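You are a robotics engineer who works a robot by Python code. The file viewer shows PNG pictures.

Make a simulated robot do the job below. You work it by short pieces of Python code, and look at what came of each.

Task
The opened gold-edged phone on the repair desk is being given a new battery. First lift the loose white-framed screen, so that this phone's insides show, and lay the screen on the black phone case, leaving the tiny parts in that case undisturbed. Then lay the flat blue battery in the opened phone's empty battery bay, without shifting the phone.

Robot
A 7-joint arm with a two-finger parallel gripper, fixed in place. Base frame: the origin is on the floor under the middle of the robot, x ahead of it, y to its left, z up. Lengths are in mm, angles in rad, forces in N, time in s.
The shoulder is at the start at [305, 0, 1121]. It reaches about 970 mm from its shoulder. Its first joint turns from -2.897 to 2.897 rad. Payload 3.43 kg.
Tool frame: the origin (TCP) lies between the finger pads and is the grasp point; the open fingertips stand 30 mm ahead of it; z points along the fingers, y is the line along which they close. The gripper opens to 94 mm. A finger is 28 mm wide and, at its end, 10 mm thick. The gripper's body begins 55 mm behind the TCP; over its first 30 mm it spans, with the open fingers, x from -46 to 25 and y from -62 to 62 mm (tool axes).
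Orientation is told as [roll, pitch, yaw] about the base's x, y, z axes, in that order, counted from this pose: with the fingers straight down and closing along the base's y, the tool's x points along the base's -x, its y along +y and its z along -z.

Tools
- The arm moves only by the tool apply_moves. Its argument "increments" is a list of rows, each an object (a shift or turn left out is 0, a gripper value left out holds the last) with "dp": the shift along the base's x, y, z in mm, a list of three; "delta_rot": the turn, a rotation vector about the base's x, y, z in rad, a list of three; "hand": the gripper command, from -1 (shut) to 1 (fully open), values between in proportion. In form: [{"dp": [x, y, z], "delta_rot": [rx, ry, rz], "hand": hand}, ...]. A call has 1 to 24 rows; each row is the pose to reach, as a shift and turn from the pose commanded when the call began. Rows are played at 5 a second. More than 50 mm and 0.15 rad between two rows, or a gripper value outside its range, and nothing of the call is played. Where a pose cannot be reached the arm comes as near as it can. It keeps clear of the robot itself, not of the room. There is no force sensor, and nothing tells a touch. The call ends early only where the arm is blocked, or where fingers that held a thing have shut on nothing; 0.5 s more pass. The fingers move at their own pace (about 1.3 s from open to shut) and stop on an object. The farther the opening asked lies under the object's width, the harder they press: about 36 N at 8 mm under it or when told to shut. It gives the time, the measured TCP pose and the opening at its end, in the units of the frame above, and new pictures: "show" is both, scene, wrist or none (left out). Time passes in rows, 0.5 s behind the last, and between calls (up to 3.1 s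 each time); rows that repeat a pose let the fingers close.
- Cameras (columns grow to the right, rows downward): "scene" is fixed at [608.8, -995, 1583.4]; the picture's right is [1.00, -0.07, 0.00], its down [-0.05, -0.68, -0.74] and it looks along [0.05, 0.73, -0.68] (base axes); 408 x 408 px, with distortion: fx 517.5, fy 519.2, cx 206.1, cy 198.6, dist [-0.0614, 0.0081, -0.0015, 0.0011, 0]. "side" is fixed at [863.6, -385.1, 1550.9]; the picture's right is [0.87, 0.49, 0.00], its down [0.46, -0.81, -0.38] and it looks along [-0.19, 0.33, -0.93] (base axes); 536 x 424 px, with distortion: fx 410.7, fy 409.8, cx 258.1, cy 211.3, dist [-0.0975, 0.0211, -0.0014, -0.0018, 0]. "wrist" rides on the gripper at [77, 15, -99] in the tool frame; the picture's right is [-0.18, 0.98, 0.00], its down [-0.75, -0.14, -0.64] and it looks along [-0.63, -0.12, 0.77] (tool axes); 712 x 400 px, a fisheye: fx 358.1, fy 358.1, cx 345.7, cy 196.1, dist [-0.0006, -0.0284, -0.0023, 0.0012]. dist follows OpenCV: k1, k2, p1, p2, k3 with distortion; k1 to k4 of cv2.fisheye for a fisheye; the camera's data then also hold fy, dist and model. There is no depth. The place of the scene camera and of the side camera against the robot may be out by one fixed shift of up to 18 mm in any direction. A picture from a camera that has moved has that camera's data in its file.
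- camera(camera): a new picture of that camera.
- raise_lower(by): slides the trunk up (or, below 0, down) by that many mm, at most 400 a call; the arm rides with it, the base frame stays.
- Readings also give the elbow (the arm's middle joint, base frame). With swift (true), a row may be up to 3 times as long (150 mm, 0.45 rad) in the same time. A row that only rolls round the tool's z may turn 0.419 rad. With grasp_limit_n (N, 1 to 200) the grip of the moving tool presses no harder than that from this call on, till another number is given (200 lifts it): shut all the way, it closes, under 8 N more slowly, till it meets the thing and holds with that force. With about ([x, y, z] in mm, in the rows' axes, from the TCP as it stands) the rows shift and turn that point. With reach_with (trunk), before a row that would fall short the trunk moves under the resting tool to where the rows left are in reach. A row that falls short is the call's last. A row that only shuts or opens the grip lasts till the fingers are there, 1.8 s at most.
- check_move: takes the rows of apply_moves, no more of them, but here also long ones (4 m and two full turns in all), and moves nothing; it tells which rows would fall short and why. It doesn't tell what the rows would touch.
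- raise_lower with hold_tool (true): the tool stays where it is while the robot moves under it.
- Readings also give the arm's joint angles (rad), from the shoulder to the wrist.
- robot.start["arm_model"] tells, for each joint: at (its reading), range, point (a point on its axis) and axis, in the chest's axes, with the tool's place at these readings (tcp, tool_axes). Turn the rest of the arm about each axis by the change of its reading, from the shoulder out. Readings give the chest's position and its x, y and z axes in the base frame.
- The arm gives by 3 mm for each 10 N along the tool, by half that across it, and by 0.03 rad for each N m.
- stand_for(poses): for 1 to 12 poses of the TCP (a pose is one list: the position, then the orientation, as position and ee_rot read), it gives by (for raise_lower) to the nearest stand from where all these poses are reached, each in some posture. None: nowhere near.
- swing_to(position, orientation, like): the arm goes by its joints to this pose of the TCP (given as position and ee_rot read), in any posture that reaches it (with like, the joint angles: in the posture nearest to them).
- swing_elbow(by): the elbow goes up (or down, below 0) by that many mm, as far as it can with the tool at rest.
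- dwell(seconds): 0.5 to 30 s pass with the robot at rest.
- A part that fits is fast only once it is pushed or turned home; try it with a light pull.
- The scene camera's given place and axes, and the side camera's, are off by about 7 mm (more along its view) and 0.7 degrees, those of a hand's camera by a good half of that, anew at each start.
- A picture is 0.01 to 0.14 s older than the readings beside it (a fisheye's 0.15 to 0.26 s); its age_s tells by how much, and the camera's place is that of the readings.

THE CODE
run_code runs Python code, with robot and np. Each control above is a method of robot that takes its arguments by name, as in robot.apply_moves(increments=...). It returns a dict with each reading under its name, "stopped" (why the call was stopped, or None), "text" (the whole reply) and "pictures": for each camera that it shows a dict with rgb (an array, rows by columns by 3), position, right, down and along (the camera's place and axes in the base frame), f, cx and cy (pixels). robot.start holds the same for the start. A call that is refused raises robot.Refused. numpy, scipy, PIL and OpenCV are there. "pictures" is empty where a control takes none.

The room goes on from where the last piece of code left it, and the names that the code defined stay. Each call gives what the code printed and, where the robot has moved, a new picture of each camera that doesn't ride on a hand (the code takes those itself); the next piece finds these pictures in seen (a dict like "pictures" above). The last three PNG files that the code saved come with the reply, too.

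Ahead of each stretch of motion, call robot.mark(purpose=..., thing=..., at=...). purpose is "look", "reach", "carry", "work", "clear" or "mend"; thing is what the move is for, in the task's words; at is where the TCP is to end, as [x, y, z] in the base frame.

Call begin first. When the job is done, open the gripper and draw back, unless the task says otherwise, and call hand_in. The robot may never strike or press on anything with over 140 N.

Request:
begin()

```text
The code runs in /workdir/runs/start0.
clock: 0.0
position: [690.0, -96.5, 913.0]
ee_rot: [0.001, 0.001, 0.0]
gripper_width: 94.0
joint angles: [1.23, 1.169, -1.314, 2.286, 1.407, -2.016, 0.965]
elbow: [466.8, -341.3, 973.3]
trunk travel left (down, up): [-236.0, 254.0]
chest position: [313.5, 0.3, 1120.5]
chest axes: [[1.0, -0.0002, -0.0077], [0.0002, 1.0, 0.0004], [0.0077, -0.0004, 1.0]]
at 0 s; pictures: scene, side
```

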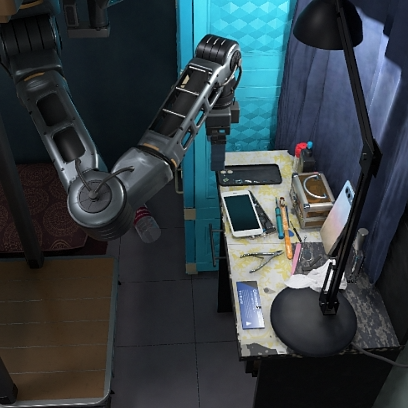

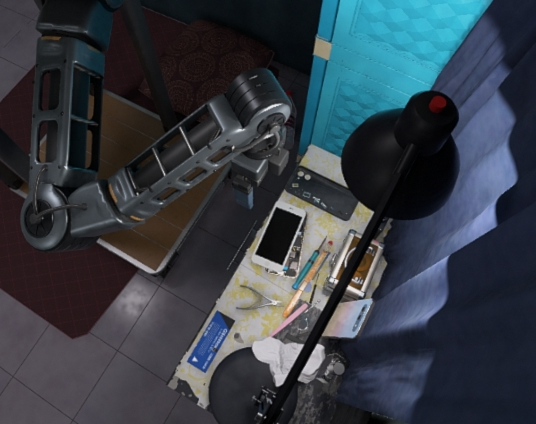

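```python
import cv2, json
from PIL import Image
print({k:v for k,v in robot.start.items() if k not in('pictures',)})
P={}
for c in ['scene','side','wrist']:
    r=robot.camera(camera=c)
    P[c]=r['pictures'][c]
    print(c,{k:v for k,v in P[c].items() if k!='rgb'})
def crop(p,box,s,name):
    im=Image.fromarray(p['rgb'] if isinstance(p,dict) else p).crop(box)
    im=im.resize((int(im.width*s),int(im.height*s)),Image.BICUBIC); im.save(name)
crop(P['scene'],(200,130,380,370),5,'a.png')
crop(P['side'],(160,130,400,410),4,'b.png')
crop(P['wrist'],(0,0,712,400),2,'c.png')
```

```text
{'stopped': None, 'text': 'clock: 0.0\nposition: [690.0, -96.5, 913.0]\nee_rot: [0.001, 0.001, 0.0]\ngripper_width: 94.0\njoint angles: [1.23, 1.169, -1.314, 2.286, 1.407, -2.016, 0.965]\nelbow: [466.8, -341.3, 973.3]\ntrunk travel left (down, up): [-236.0, 254.0]\nchest position: [313.5, 0.3, 1120.5]\nchest axes: [[1.0, -0.0002, -0.0077], [0.0002, 1.0, 0.0004], [0.0077, -0.0004, 1.0]]', 'clock': 0.0, 'position': [690.0, -96.5, 913.0], 'ee_rot': [0.001, 0.001, 0.0], 'gripper_width': 94.0, 'joint angles': [1.23, 1.169, -1.314, 2.286, 1.407, -2.016, 0.965], 'elbow': [466.8, -341.3, 973.3], 'trunk travel left (down, up)': [-236.0, 254.0], 'chest position': [313.5, 0.3, 1120.5], 'chest axes': [[1.0, -0.0002, -0.0077], [0.0002, 1.0, 0.0004], [0.0077, -0.0004, 1.0]], 'arm_model': {'at': [1.22993, 1.17007, -1.31406, 2.28638, 1.40726, -2.01533, 0.96552], 'range': [[-2.86234, 2.86234], [-1.46608, 2.16421], [-2.56563, 2.56563], [0.03491, 2.56563], [-2.86234, 2.86234], [-2.00713, 2.00713], [-3.00197, 3.00197]], 'point': [[-9.4, 0.5, 101.2], [-8.6, 0.5, 1.2], [28.9, -104.4, -45.6], [153.4, -340.1, -145.4], [244.7, -274.9, -100.8], [368.0, -94.4, 5.1], [369.0, -94.5, -64.9]], 'axis': [[0.0077, -0.0004, -1.0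], [-0.9424, -0.3344, -0.0071], [0.3109, -0.868, -0.3872], [-0.1201, -0.44, 0.8899], [0.5076, 0.7432, 0.436], [0.8222, -0.569, 0.0126], [0.0142, -0.0017, -0.9999]], 'slides': [False, False, False, False, False, False, False], 'tcp': [370.9, -94.7, -199.9], 'tool_axes': [[-0.9999, 0.0, -0.0142], [0.0001, 1.0, -0.0017], [0.0142, -0.0017, -0.9999]]}}
scene {'position': array([ 608.8, -995. , 1583.4]), 'right': array([ 0.9973, -0.0734,  0.    ]), 'down': array([-0.0497, -0.6751, -0.736 ]), 'along': array([ 0.054 ,  0.7341, -0.6769]), 'f': 517.5, 'cx': 206.1, 'cy': 198.6, 'fy': 519.2, 'dist': array([-0.0614,  0.0081, -0.0015,  0.0011,  0.    ]), 'model': 'radial', 'age_s': 0.091}
side {'position': array([ 863.6, -385.1, 1550.9]), 'right': array([0.8694, 0.4942, 0.    ]), 'down': array([ 0.4581, -0.8059, -0.3751]), 'along': array([-0.1854,  0.3261, -0.927 ]), 'f': 410.7, 'cx': 258.1, 'cy': 211.3, 'fy': 409.8, 'dist': array([-0.0975,  0.0211, -0.0014, -0.0018,  0.    ]), 'model': 'radial', 'age_s': 0.119}
wrist {'position': array([ 611.4,  -80.7, 1011.9]), 'right': array([ 0.1853,  0.9827, -0.0018]), 'down': array([ 0.7538, -0.1409,  0.6417]), 'along': array([ 0.6304, -0.1203, -0.7669]), 'f': 358.1, 'cx': 345.7, 'cy': 196.1, 'fy': 358.1, 'dist': array([-0.0006, -0.0284, -0.0023,  0.0012]), 'model': 'fisheye', 'age_s': 0.201}
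at 0 s; pictures: a.png, b.png, c.png
```

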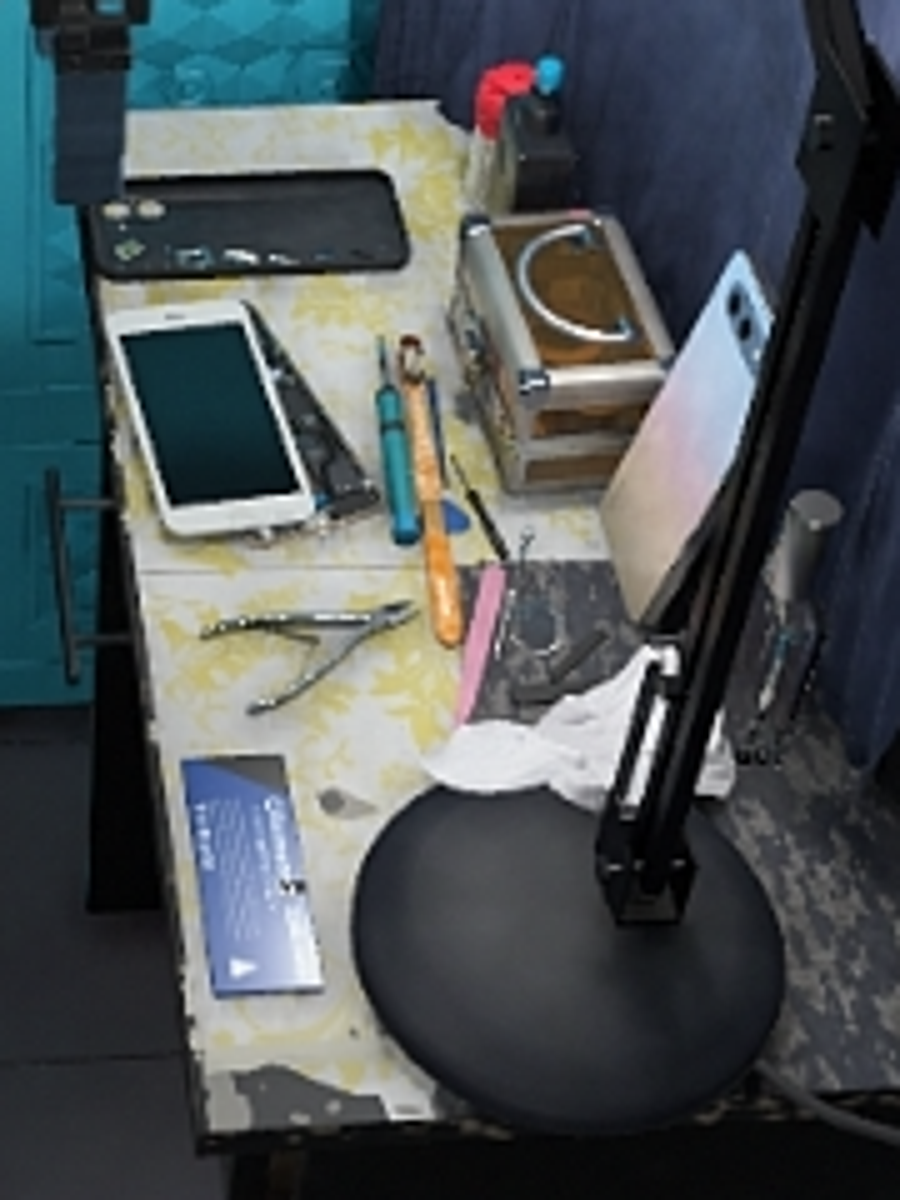

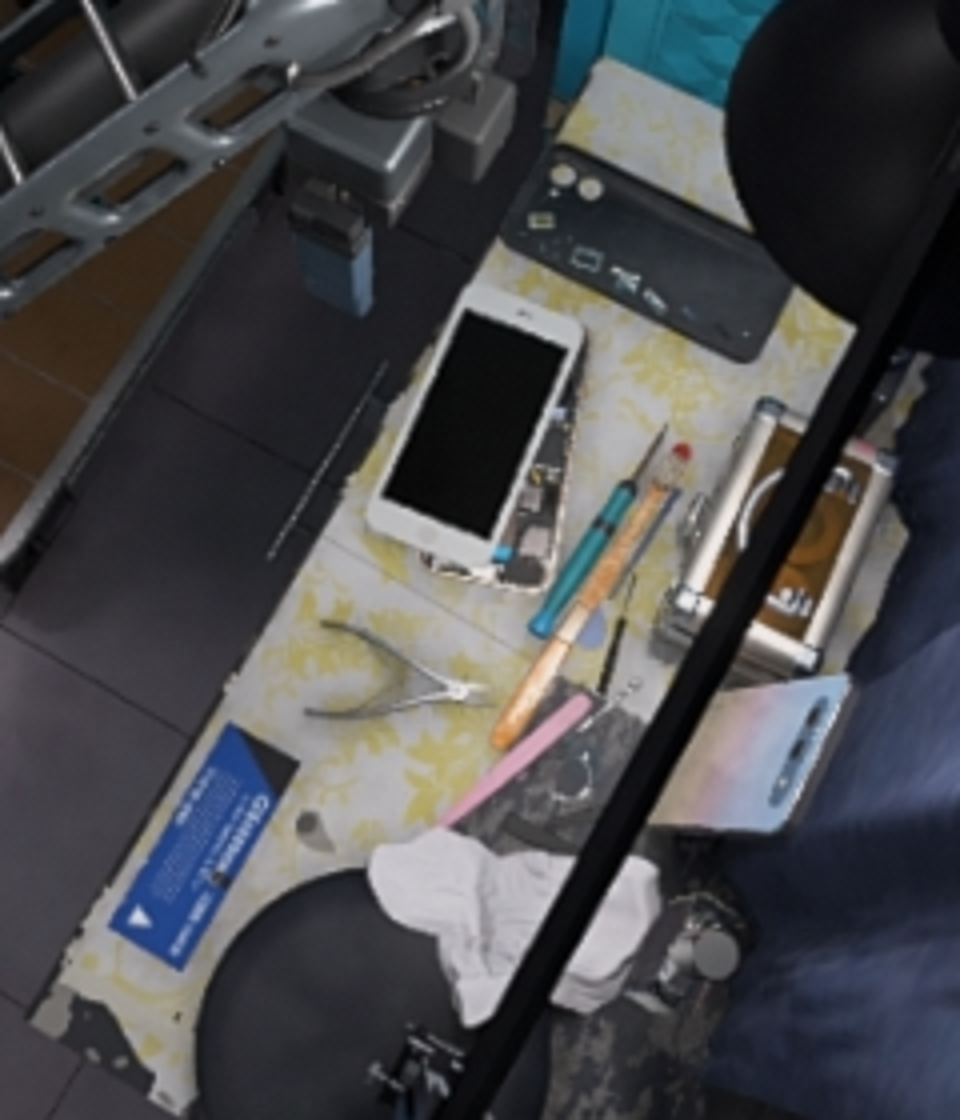

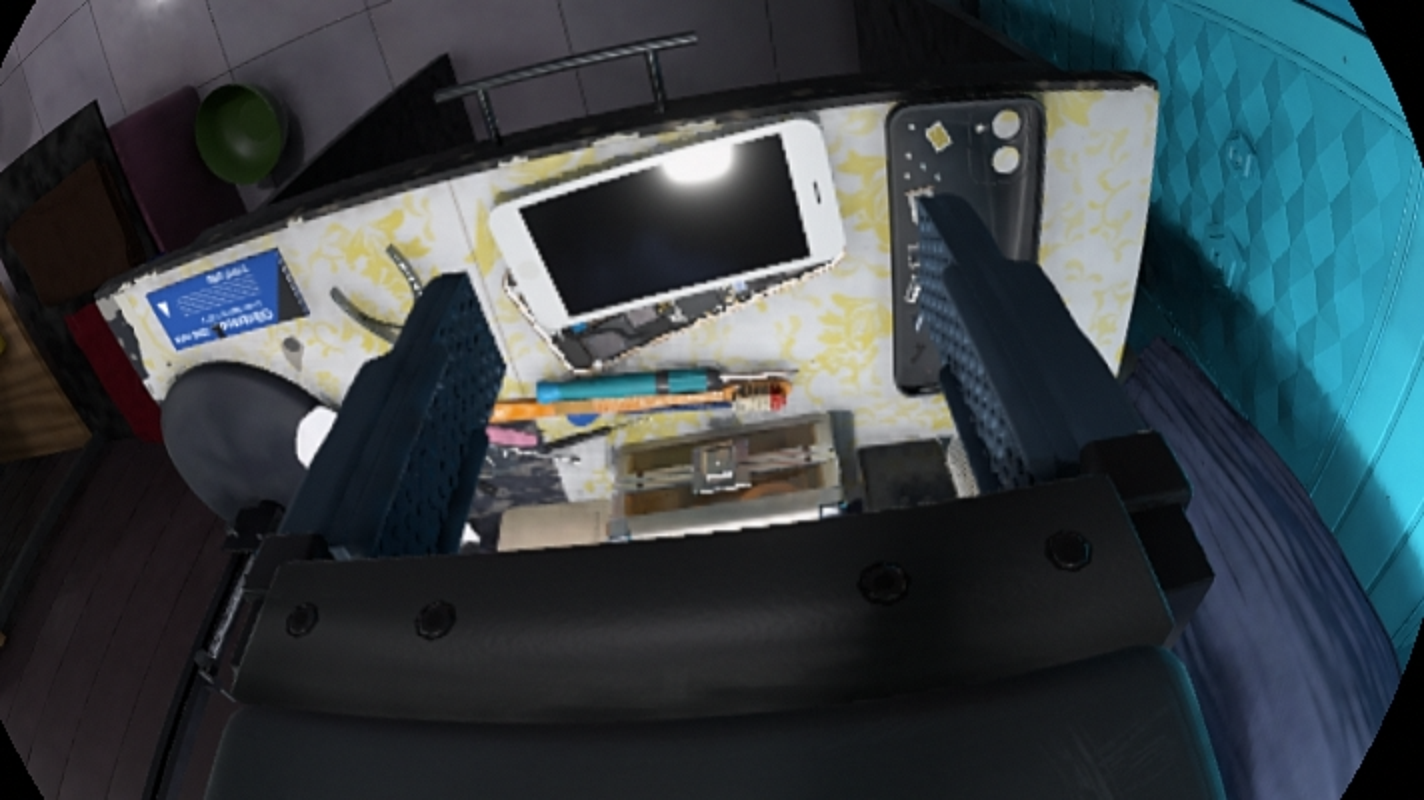

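```python
from scipy.spatial.transform import Rotation as Rot
from scipy.optimize import least_squares
from PIL import ImageDraw
def K(p): return np.array([[p['f'],0,p['cx']],[0,p.get('fy',p['f']),p['cy']],[0,0,1.]])
def Rm(p): 
    M=np.array([p['right'],p['down'],p['along']],float); u,s,v=np.linalg.svd(M); return u@v
def proj(p,X):
    X=np.atleast_2d(np.array(X,float)); Xc=(X-p['position'])@Rm(p).T
    d=np.array(p['dist'],float)
    if p['model']=='fisheye':
        r=np.hypot(Xc[:,0],Xc[:,1]); th=np.arctan2(r,Xc[:,2])
        td=th*(1+d[0]*th**2+d[1]*th**4+d[2]*th**6+d[3]*th**8)
        x=Xc[:,0]/np.maximum(r,1e-9)*td; y=Xc[:,1]/np.maximum(r,1e-9)*td
    else:
        a=Xc[:,0]/Xc[:,2]; b=Xc[:,1]/Xc[:,2]; r2=a*a+b*b
        k=1+d[0]*r2+d[1]*r2**2+d[4]*r2**3
        x=a*k+2*d[2]*a*b+d[3]*(r2+2*a*a); y=b*k+d[2]*(r2+2*b*b)+2*d[3]*a*b
    return np.c_[x*p['f']+p['cx'],y*p.get('fy',p['f'])+p['cy']]
def ray(p,uv):
    uv=np.array(uv,float).reshape(-1,1,2)
    if p['model']=='fisheye': n=cv2.fisheye.undistortPoints(uv,K(p),np.array(p['dist'],float))
    else: n=cv2.undistortPoints(uv,K(p),np.array(p['dist'],float))
    n=n.reshape(-1,2); d=np.c_[n,np.ones(len(n))]@Rm(p)
    return d/np.linalg.norm(d,axis=1)[:,None]
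def onz(p,uv,z):
    d=ray(p,uv); t=(z-p['position'][2])/d[:,2]; return p['position']+d*t[:,None]
def tri(obs):
    A=np.zeros((3,3)); b=np.zeros(3)
    for p,uv in obs:
        d=ray(p,uv)[0]; M=np.eye(3)-np.outer(d,d); A+=M; b+=M@p['position']
    X=np.linalg.solve(A,b)
    return X,[np.round(proj(p,X)[0]-np.array(uv),1) for p,uv in obs]
def avg(c,n=6):
    ps=[robot.camera(camera=c)['pictures'][c] for i in range(n)]
    p=dict(ps[-1]); p['rgb']=np.mean([q['rgb'].astype(float) for q in ps],0).round().astype(np.uint8); return p
def zoom(p,box,s,name,grid=10,pts=None,gamma=1.0):
    a=p['rgb']
    if gamma!=1: a=(255*(a/255.)**gamma).astype(np.uint8)
    im=Image.fromarray(a).crop(box); im=im.resize((int(im.width*s),int(im.height*s)),Image.BICUBIC)
    d=ImageDraw.Draw(im)
    if grid:
        for u in range((box[0]//grid+1)*grid,box[2],grid):
            x=(u-box[0]+.5)*s; d.line([(x,0),(x,6)],fill=(255,255,0)); d.text((x-8,8),str(u),fill=(255,0,255))
            for v in range((box[1]//grid+1)*grid,box[3],grid):
                y=(v-box[1]+.5)*s; d.point([(x,y),(x+1,y),(x,y+1),(x-1,y),(x,y-1)],fill=(255,0,255))
        for v in range((box[1]//grid+1)*grid,box[3],grid):
            y=(v-box[1]+.5)*s; d.line([(0,y),(6,y)],fill=(255,255,0)); d.text((8,y-5),str(v),fill=(255,0,255))
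    if pts is not None:
        for u,v in pts:
            x=(u-box[0]+.5)*s;y=(v-box[1]+.5)*s; d.ellipse([x-2,y-2,x+2,y+2],fill=(255,0,0))
    im.save(name)
for c in P: P[c]=avg(c)
P0=dict(P)
zoom(P['scene'],(210,150,300,250),11,'a.png')
zoom(P['side'],(240,155,365,290),8,'b.png')
zoom(P['wrist'],(230,35,540,205),5,'c.png')
```

```text
at 0 s; pictures: a.png, b.png, c.png
```

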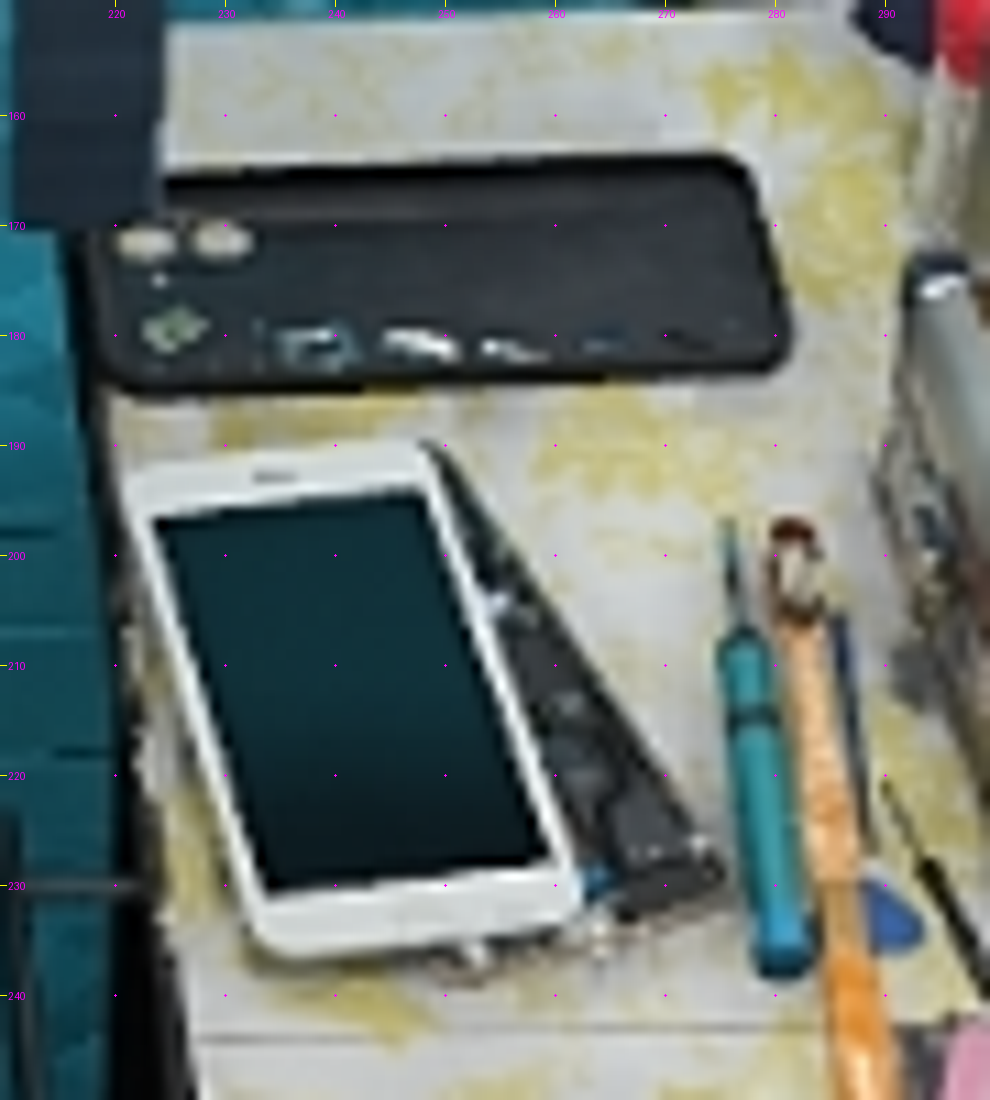

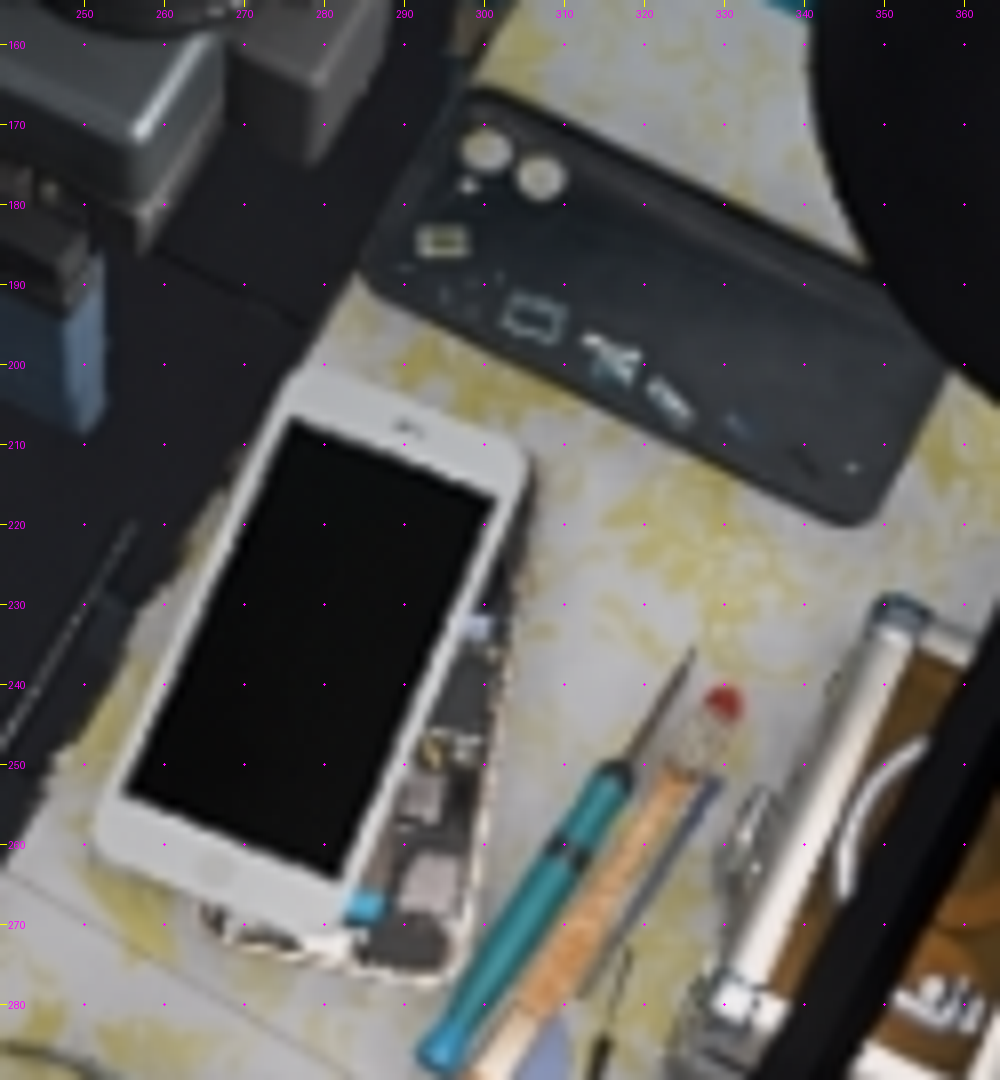

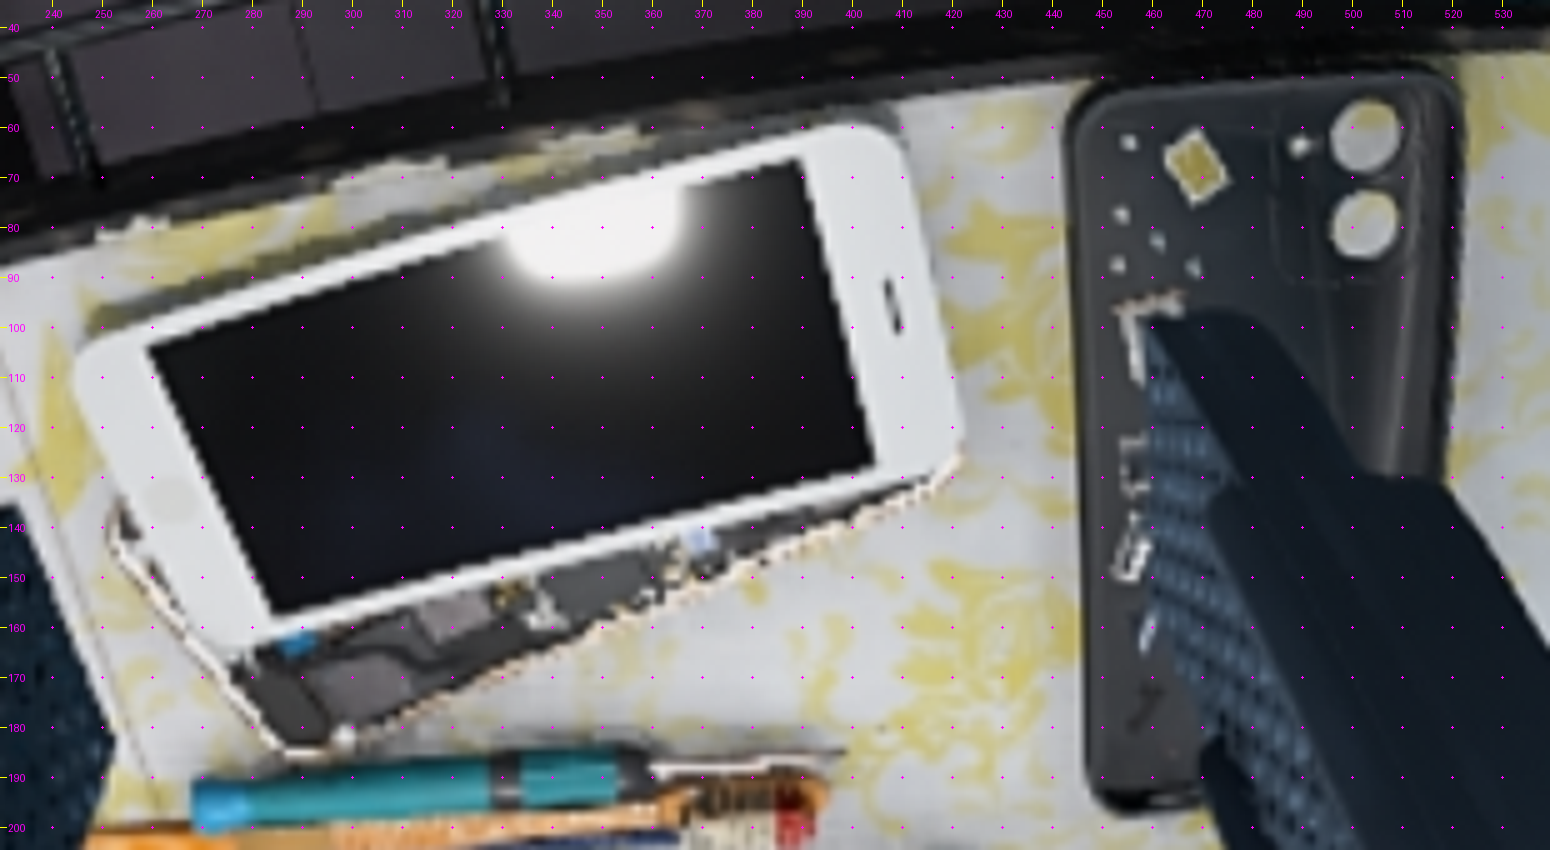

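```python
F={'TL':[(223.2,196.8),(275.7,206.4),(389.8,65.8)],'TR':[(248.1,193.8),(301.6,216.7),(404.8,127.6)],
'BR':[(259.4,227.7),(281.7,264.5),(284.2,157.8)],'BL':[(233.7,231.2),(254.6,253.5),(258.5,104.2)],
'h1':[(222.8,171.6),(300.2,173.2),(502.5,61.5)],'h2':[(229.7,171.4),(307.1,176.7),(502.5,79.3)],'sim':[(225.2,179.5),(294.8,184.6),(468.7,68)]}
for k,v in F.items():
    o=list(zip([P['scene'],P['side'],P['wrist']],v))
    print(k,*[np.round(tri(x)[0],1) for x in (o,o[:2],o[1:],o[::2])],tri(o)[1])
zoom(P['scene'],(220,240,320,365),9,'a.png')
zoom(P['side'],(160,270,300,415),8,'b.png')
zoom(P['wrist'],(40,90,240,220),7,'c.png')
```

```text
TL [720.7 -61.9 720.9] [722.8 -64.  725.7] [722.3 -60.7 707.8] [717.3 -62.9 725.6] [array([0.4, 1.5]), array([-1.5, -1.7]), array([2. , 4.4])]
TR [782.8 -55.8 721.4] [784.1 -58.7 727.4] [784.8 -55.1 712.1] [779.8 -56.3 724.7] [array([0.2, 1.5]), array([-1. , -1.4]), array([1.6, 3.5])]
BR [ 794.3 -173.9  723.2] [ 796.3 -171.8  722.9] [ 796.4 -175.1  717.2] [ 790.4 -174.8  726.2] [array([0.7, 1.1]), array([-2.3, -1. ]), array([3.4, 3.4])]
BL [ 733.3 -180.8  723.6] [ 735.6 -178.9  723.1] [ 734.6 -182.1  717.1] [ 729.8 -181.5  726.8] [array([0.5, 1.1]), array([-2.4, -1.2]), array([3.7, 4.2])]
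h1 [729.6  42.  714.4] [731.5  36.8 721.9] [731.4  46.6 700.1] [726.7  40.4 719.4] [array([0.3, 1.5]), array([-0.8, -1.9]), array([0.6, 3.6])]
h2 [747.8  42.3 713.8] [749.3  36.5 721.8] [749.6  46.1 701.1] [745.   41.3 718.1] [array([0.2, 1.5]), array([-0.7, -1.9]), array([0.4, 3.3])]
sim [732.6   8.6 716. ] [734.3   5.  722. ] [734.4  11.8 703. ] [729.6   7.1 720.8] [array([0.3, 1.4]), array([-1. , -1.6]), array([1.2, 3.5])]
at 0 s; pictures: a.png, b.png, c.png
```

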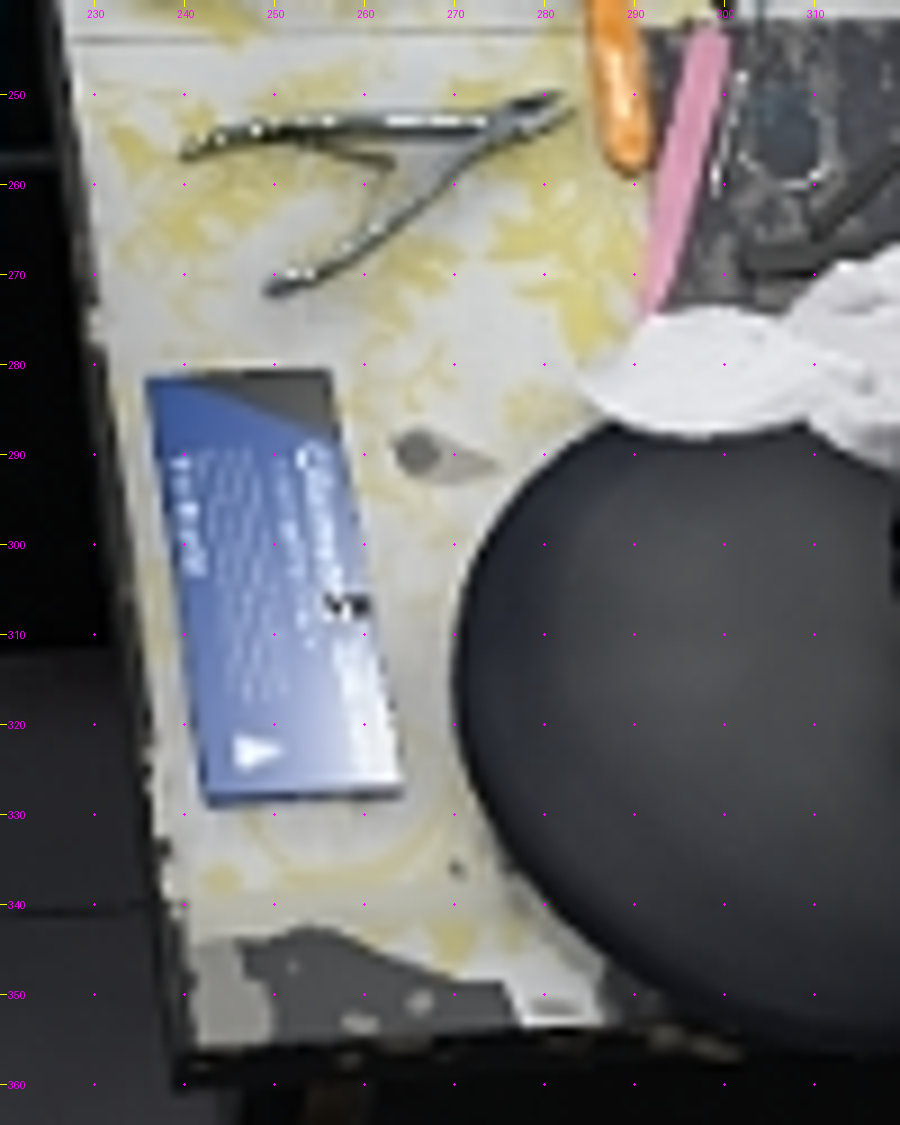

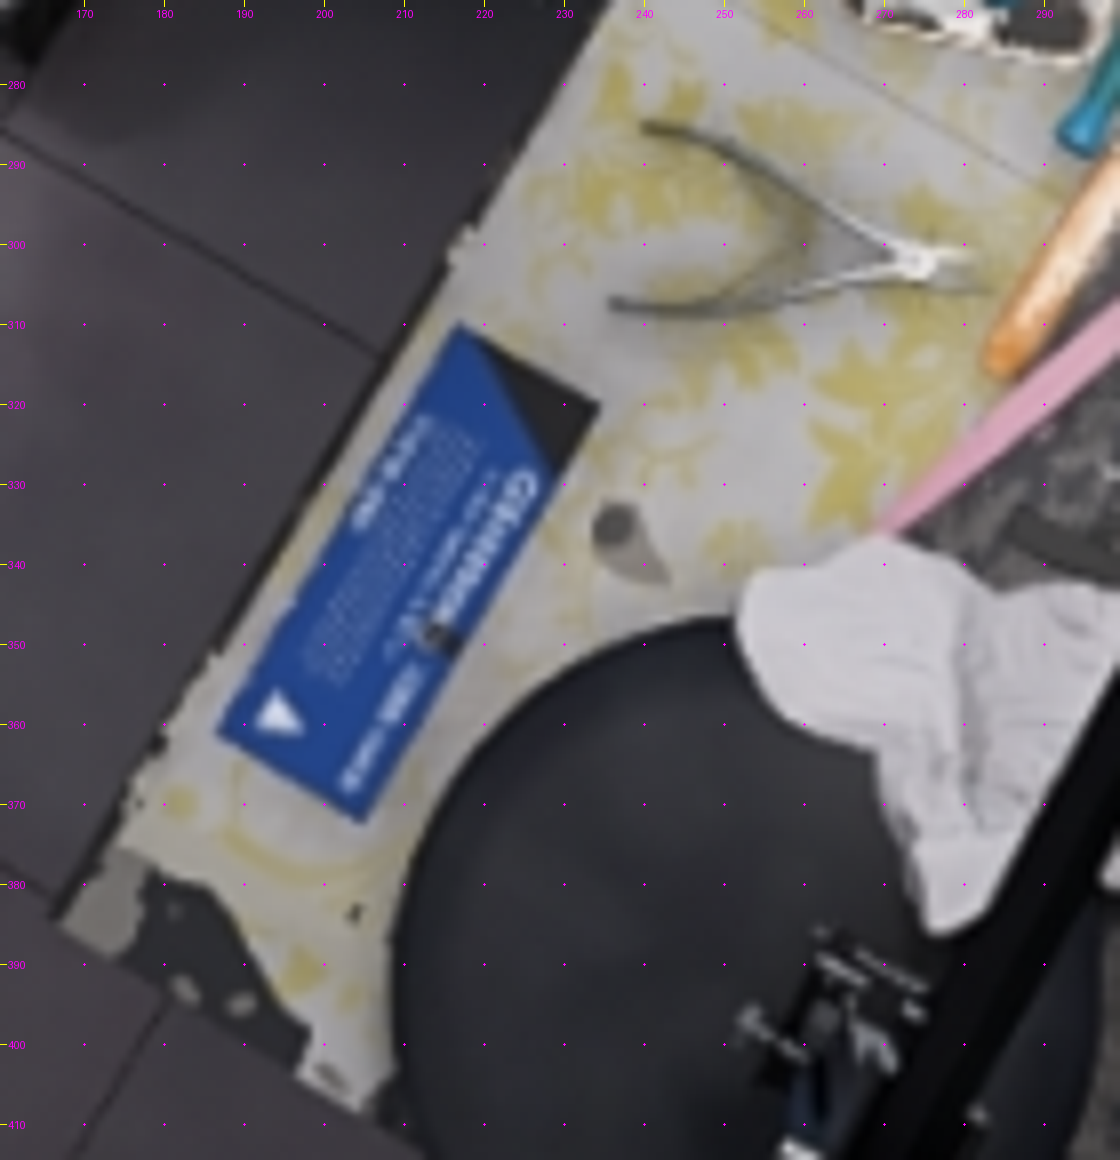

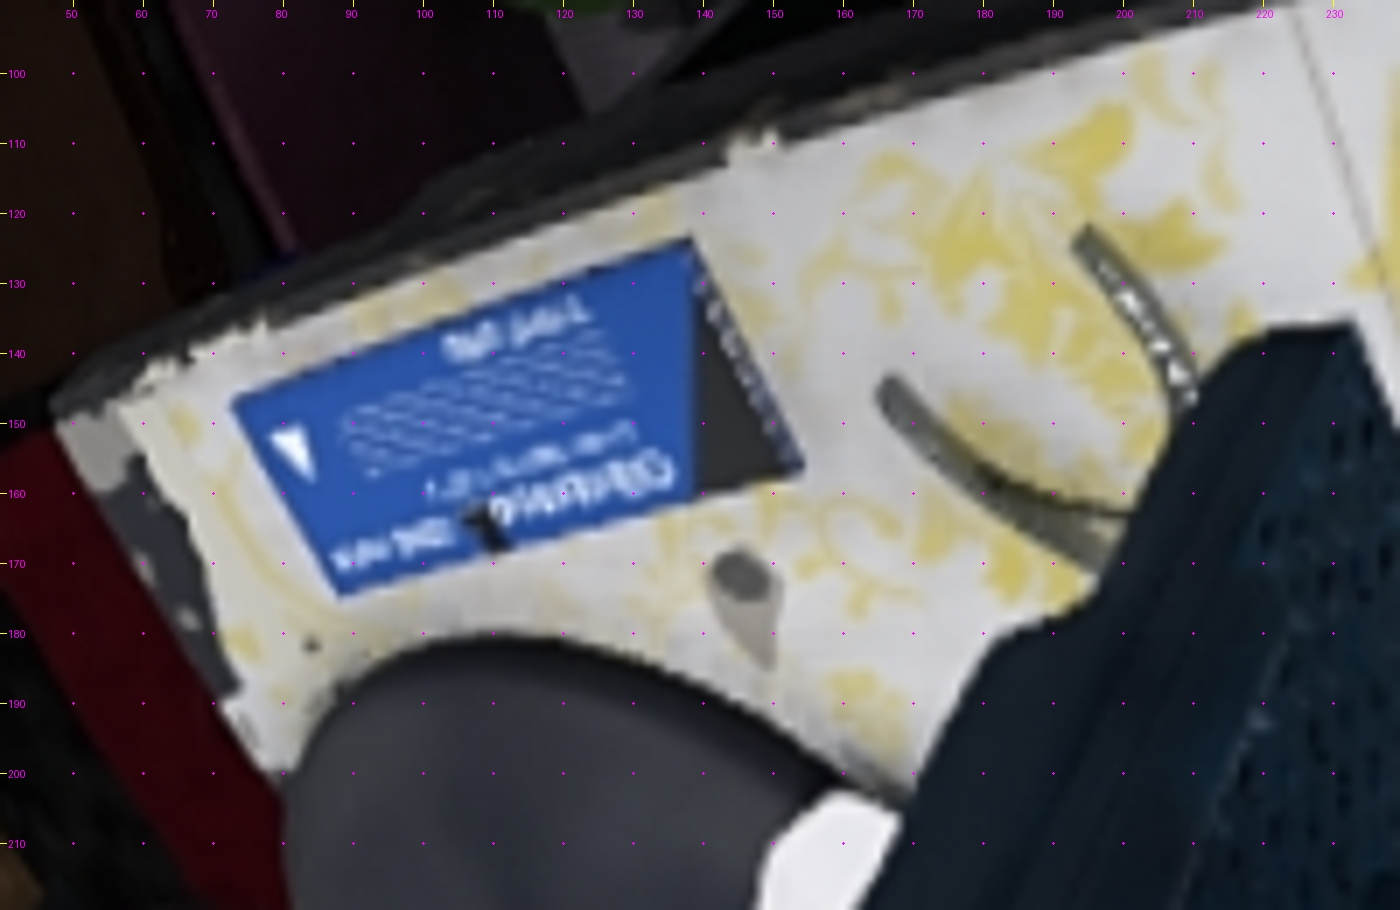

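```python
F.update({'b1':[(235.6,281.4),(216.8,309.7),(136.8,124.8)],'b2':[(256.2,280.4),(234.6,320),(152.5,157.8)],
'b3':[(264.3,326.6),(204.6,372.6),(88,175.3)],'b4':[(242.2,327.6),(186.3,361.2),(72.6,147.5)],
'dot':[(265.9,289.9),(236.3,335.1),(145.4,171.7)],'sp':[(270.3,336),(203.8,383.6),(84,181.6)],'tri':[(247.6,323),(194.4,359),(81.7,153.2)],
'drop':[(275,291.3),(243.2,342.7),(149.6,185.8)]})
def adj(p,d):
    q=dict(p); R=Rot.from_rotvec(d[3:6]).as_matrix(); M=Rm(p)@R.T
    q['position']=np.array(p['position'])+d[:3]; q['right'],q['down'],q['along']=M; return q
names=list(F); cams=['scene','side','wrist']
X0=np.array([tri(list(zip([P0[c] for c in cams],F[k])))[0] for k in names])
def res(x):
    sh=x[18:21]; r=[sh/8]
    X=x[21:].reshape(-1,3)
    for i,c in enumerate(cams):
        d=x[6*i:6*i+6].copy(); s=(4,0.007) if i<2 else (2.3,0.0045)
        r+= [d[:3]/s[0],d[3:]/s[1]]
        if i<2: d[:3]+=sh
        r.append(((proj(adj(P0[c],d),X)-np.array([F[k][i] for k in names]))/0.4).ravel())
    z=[X[names.index(k),2] for k in('dot','sp','drop')]+[X[names.index(k),2]-1 for k in('h1','h2')]
    r.append((z-np.mean(z))/0.5)
    return np.concatenate(r)
s=least_squares(res,np.r_[np.zeros(21),X0.ravel()])
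print(s.cost,np.round(s.x[:21],4))
cov=np.linalg.inv(s.jac.T@s.jac); sd=np.sqrt(np.diag(cov))
for k,X,e in zip(names,s.x[21:].reshape(-1,3),sd[21:].reshape(-1,3)): print(k,X.round(1),e.round(1))
D={}
for i,c in enumerate(cams):
    d=s.x[6*i:6*i+6].copy()
    if i<2: d[:3]+=s.x[18:21]
    D[c]=d; P[c]=adj(P0[c],d)
def ortho(p,x0,x1,y0,y1,z,s,name=None,grid=20,polys=(),gamma=1):
    xs=np.arange(x0,x1,1/s); ys=np.arange(y1,y0,-1/s)
    XX,YY=np.meshgrid(xs,ys); uv=proj(p,np.c_[XX.ravel(),YY.ravel(),np.full(XX.size,z)]).astype(np.float32)
    a=cv2.remap(p['rgb'],uv[:,0].reshape(XX.shape),uv[:,1].reshape(XX.shape),cv2.INTER_CUBIC)
    if gamma!=1: a=(255*(a/255.)**gamma).astype(np.uint8)
    if name is None: return a
    im=Image.fromarray(a); d=ImageDraw.Draw(im)
    for x in range((int(x0)//grid+1)*grid,int(x1),grid):
        d.text(((x-x0)*s-8,2),str(x),fill=(255,0,255))
        for y in range((int(y0)//grid+1)*grid,int(y1),grid):
            u,v=(x-x0)*s,(y1-y)*s; d.line([(u-2,v),(u+2,v)],fill=(255,0,255)); d.line([(u,v-2),(u,v+2)],fill=(255,0,255))
    for y in range((int(y0)//grid+1)*grid,int(y1),grid): d.text((2,(y1-y)*s-5),str(y),fill=(255,0,255))
    for pl in polys:
        q=[((a_[0]-x0)*s,(y1-a_[1])*s) for a_ in pl]; d.line(q+q[:1],fill=(0,255,0))
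    im.save(name); return a
ortho(P['side'],660,1020,-500,140,713,2,'a.png')
ortho(P['wrist'],690,900,-240,100,720,4,'b.png')
```

```text
9.8530615578455 [ 9.7230e-01  1.4049e+00 -1.3575e+00 -5.0000e-03 -2.3000e-03  4.0000e-03
 -1.8683e+00 -2.5217e+00  3.1737e+00  2.0000e-03  5.9000e-03 -7.7000e-03
  2.9630e-01  3.6930e-01 -6.0050e-01 -3.8000e-03 -1.0000e-04  1.9000e-03
 -3.5841e+00 -4.4672e+00  7.2649e+00]
TL [715.8 -63.8 722.7] [2.7 2.6 3.9]
TR [777.7 -57.6 723. ] [2.9 2.7 3.8]
BR [ 789.5 -175.9  724.3] [2.9 2.5 3.7]
BL [ 728.5 -182.8  724.7] [2.7 2.5 3.7]
h1 [724.9  39.7 716.3] [2.8 3.2 3.8]
h2 [742.8  39.8 716.2] [2.8 3.2 3.8]
sim [727.8   6.  718.8] [2.8 3.  4.1]
b1 [ 718.7 -322.4  718.6] [2.8 2.9 3.7]
b2 [ 761.2 -323.1  719.3] [2.9 2.9 3.7]
b3 [ 761.6 -437.9  718.6] [3.  3.5 3.8]
b4 [ 718.7 -437.2  718.2] [2.9 3.4 3.7]
dot [ 778.7 -346.6  715.2] [2.9 3.  3.8]
sp [ 770.7 -456.9  715.1] [3.  3.6 3.8]
tri [ 730.4 -426.6  718. ] [2.9 3.4 3.7]
drop [ 798.1 -352.   715.3] [3.  3.1 3.8]
at 0 s; pictures: a.png, b.png
```

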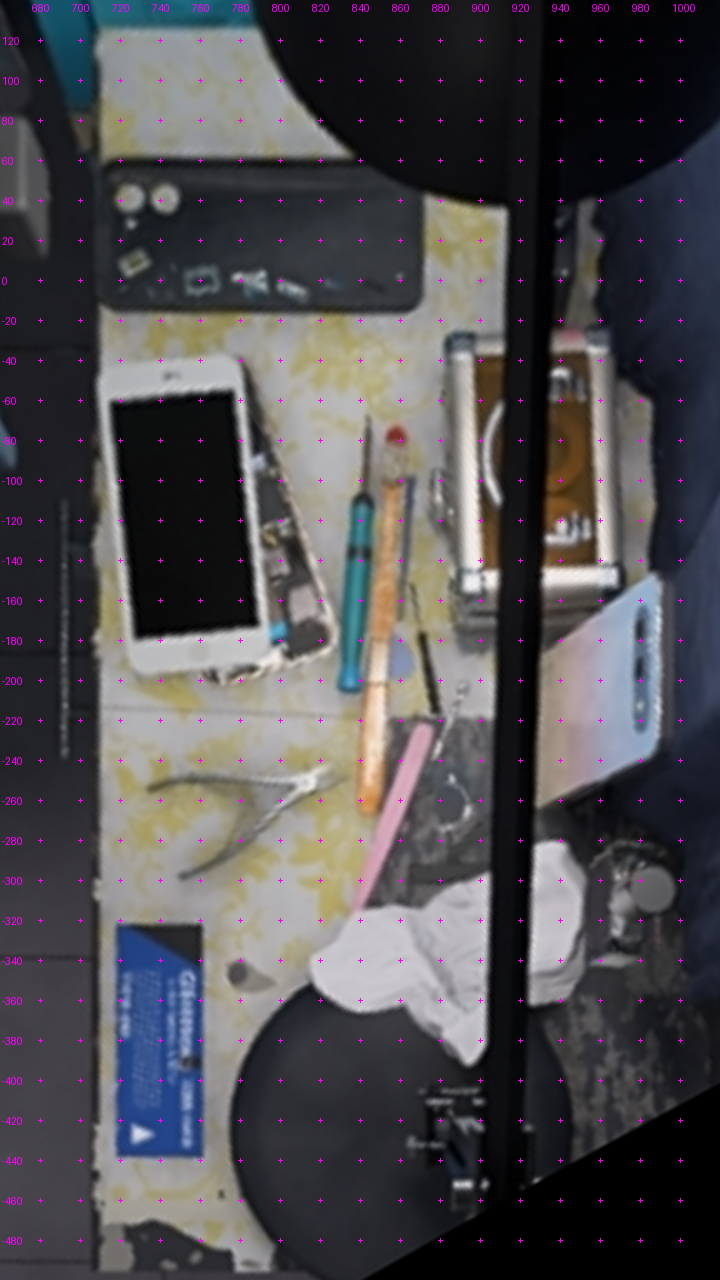

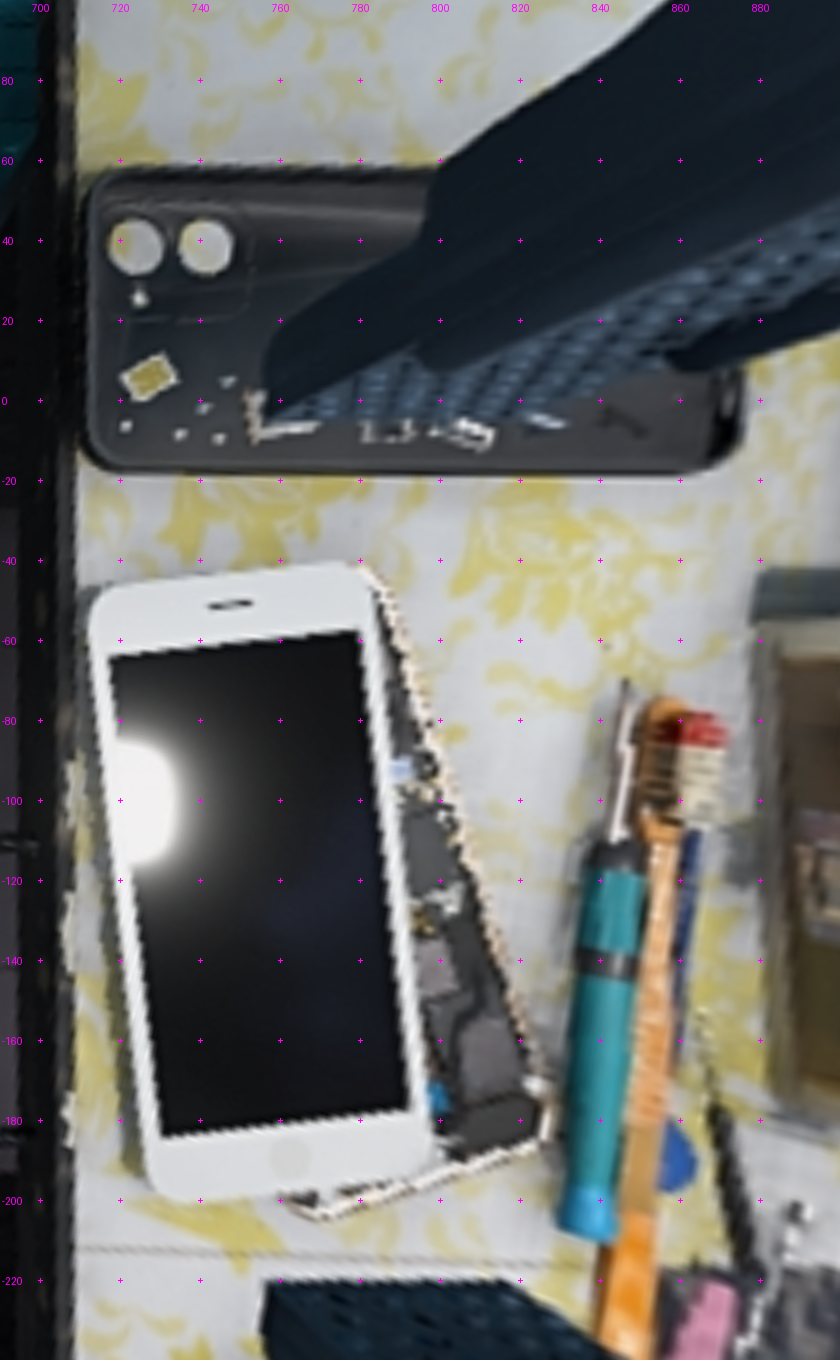

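```python
zoom(P['scene'],(180,0,408,220),5,'a.png',grid=20)
zoom(P['side'],(200,50,480,240),4,'b.png',grid=20)
zoom(P['wrist'],(120,80,620,300),3,'c.png',grid=20,gamma=0.6)
print('lamp rim centre',tri([(P['scene'],(327,33)),(P['side'],(400,163))]))
print('pink phone top',tri([(P['scene'],(348,180)),(P['side'],(372,299))]))
def toolR(rpy): return Rot.from_euler('xyz',rpy).as_matrix()@np.diag([-1.,1,-1])
R0=toolR(robot.start['ee_rot'])
print(R0.T@(P0['wrist']['position']-robot.start['position']),Rm(P0['wrist'])@R0)
print(robot.stand_for(poses=[[753,-120,753,0,0,1.67],[791,20,755,0,0,2.55],[740,-380,746,0,0,1.57]])['text'])
print(robot.check_move(increments=[{'dp':[63,-24,-110],'delta_rot':[0,0,1.67]},{'dp':[63,-24,-160],'delta_rot':[0,0,1.67]},{'dp':[101,116,-140],'delta_rot':[0,0,2.55]},{'dp':[50,-284,-160],'delta_rot':[0,0,1.57]}])['text'])
```

```text
lamp rim centre (array([ 886.37827357, -131.71213136, 1176.62048928]), [array([-0.1, -0. ]), array([0.2, 0.2])])
pink phone top (array([ 964.09100409, -194.81650974,  876.50393801]), [array([-0.4, -0.1]), array([0.3, 0.4])])
[ 78.69886068  15.89881343 -98.80550116] [[-0.18528289  0.98268171  0.00262684]
 [-0.75320193 -0.14029698 -0.64265356]
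 [-0.63115537 -0.12105125  0.7661524 ]]
by: 0.0
every row is in reach
at 0 s; pictures: scene, side, a.png, b.png, c.png
```

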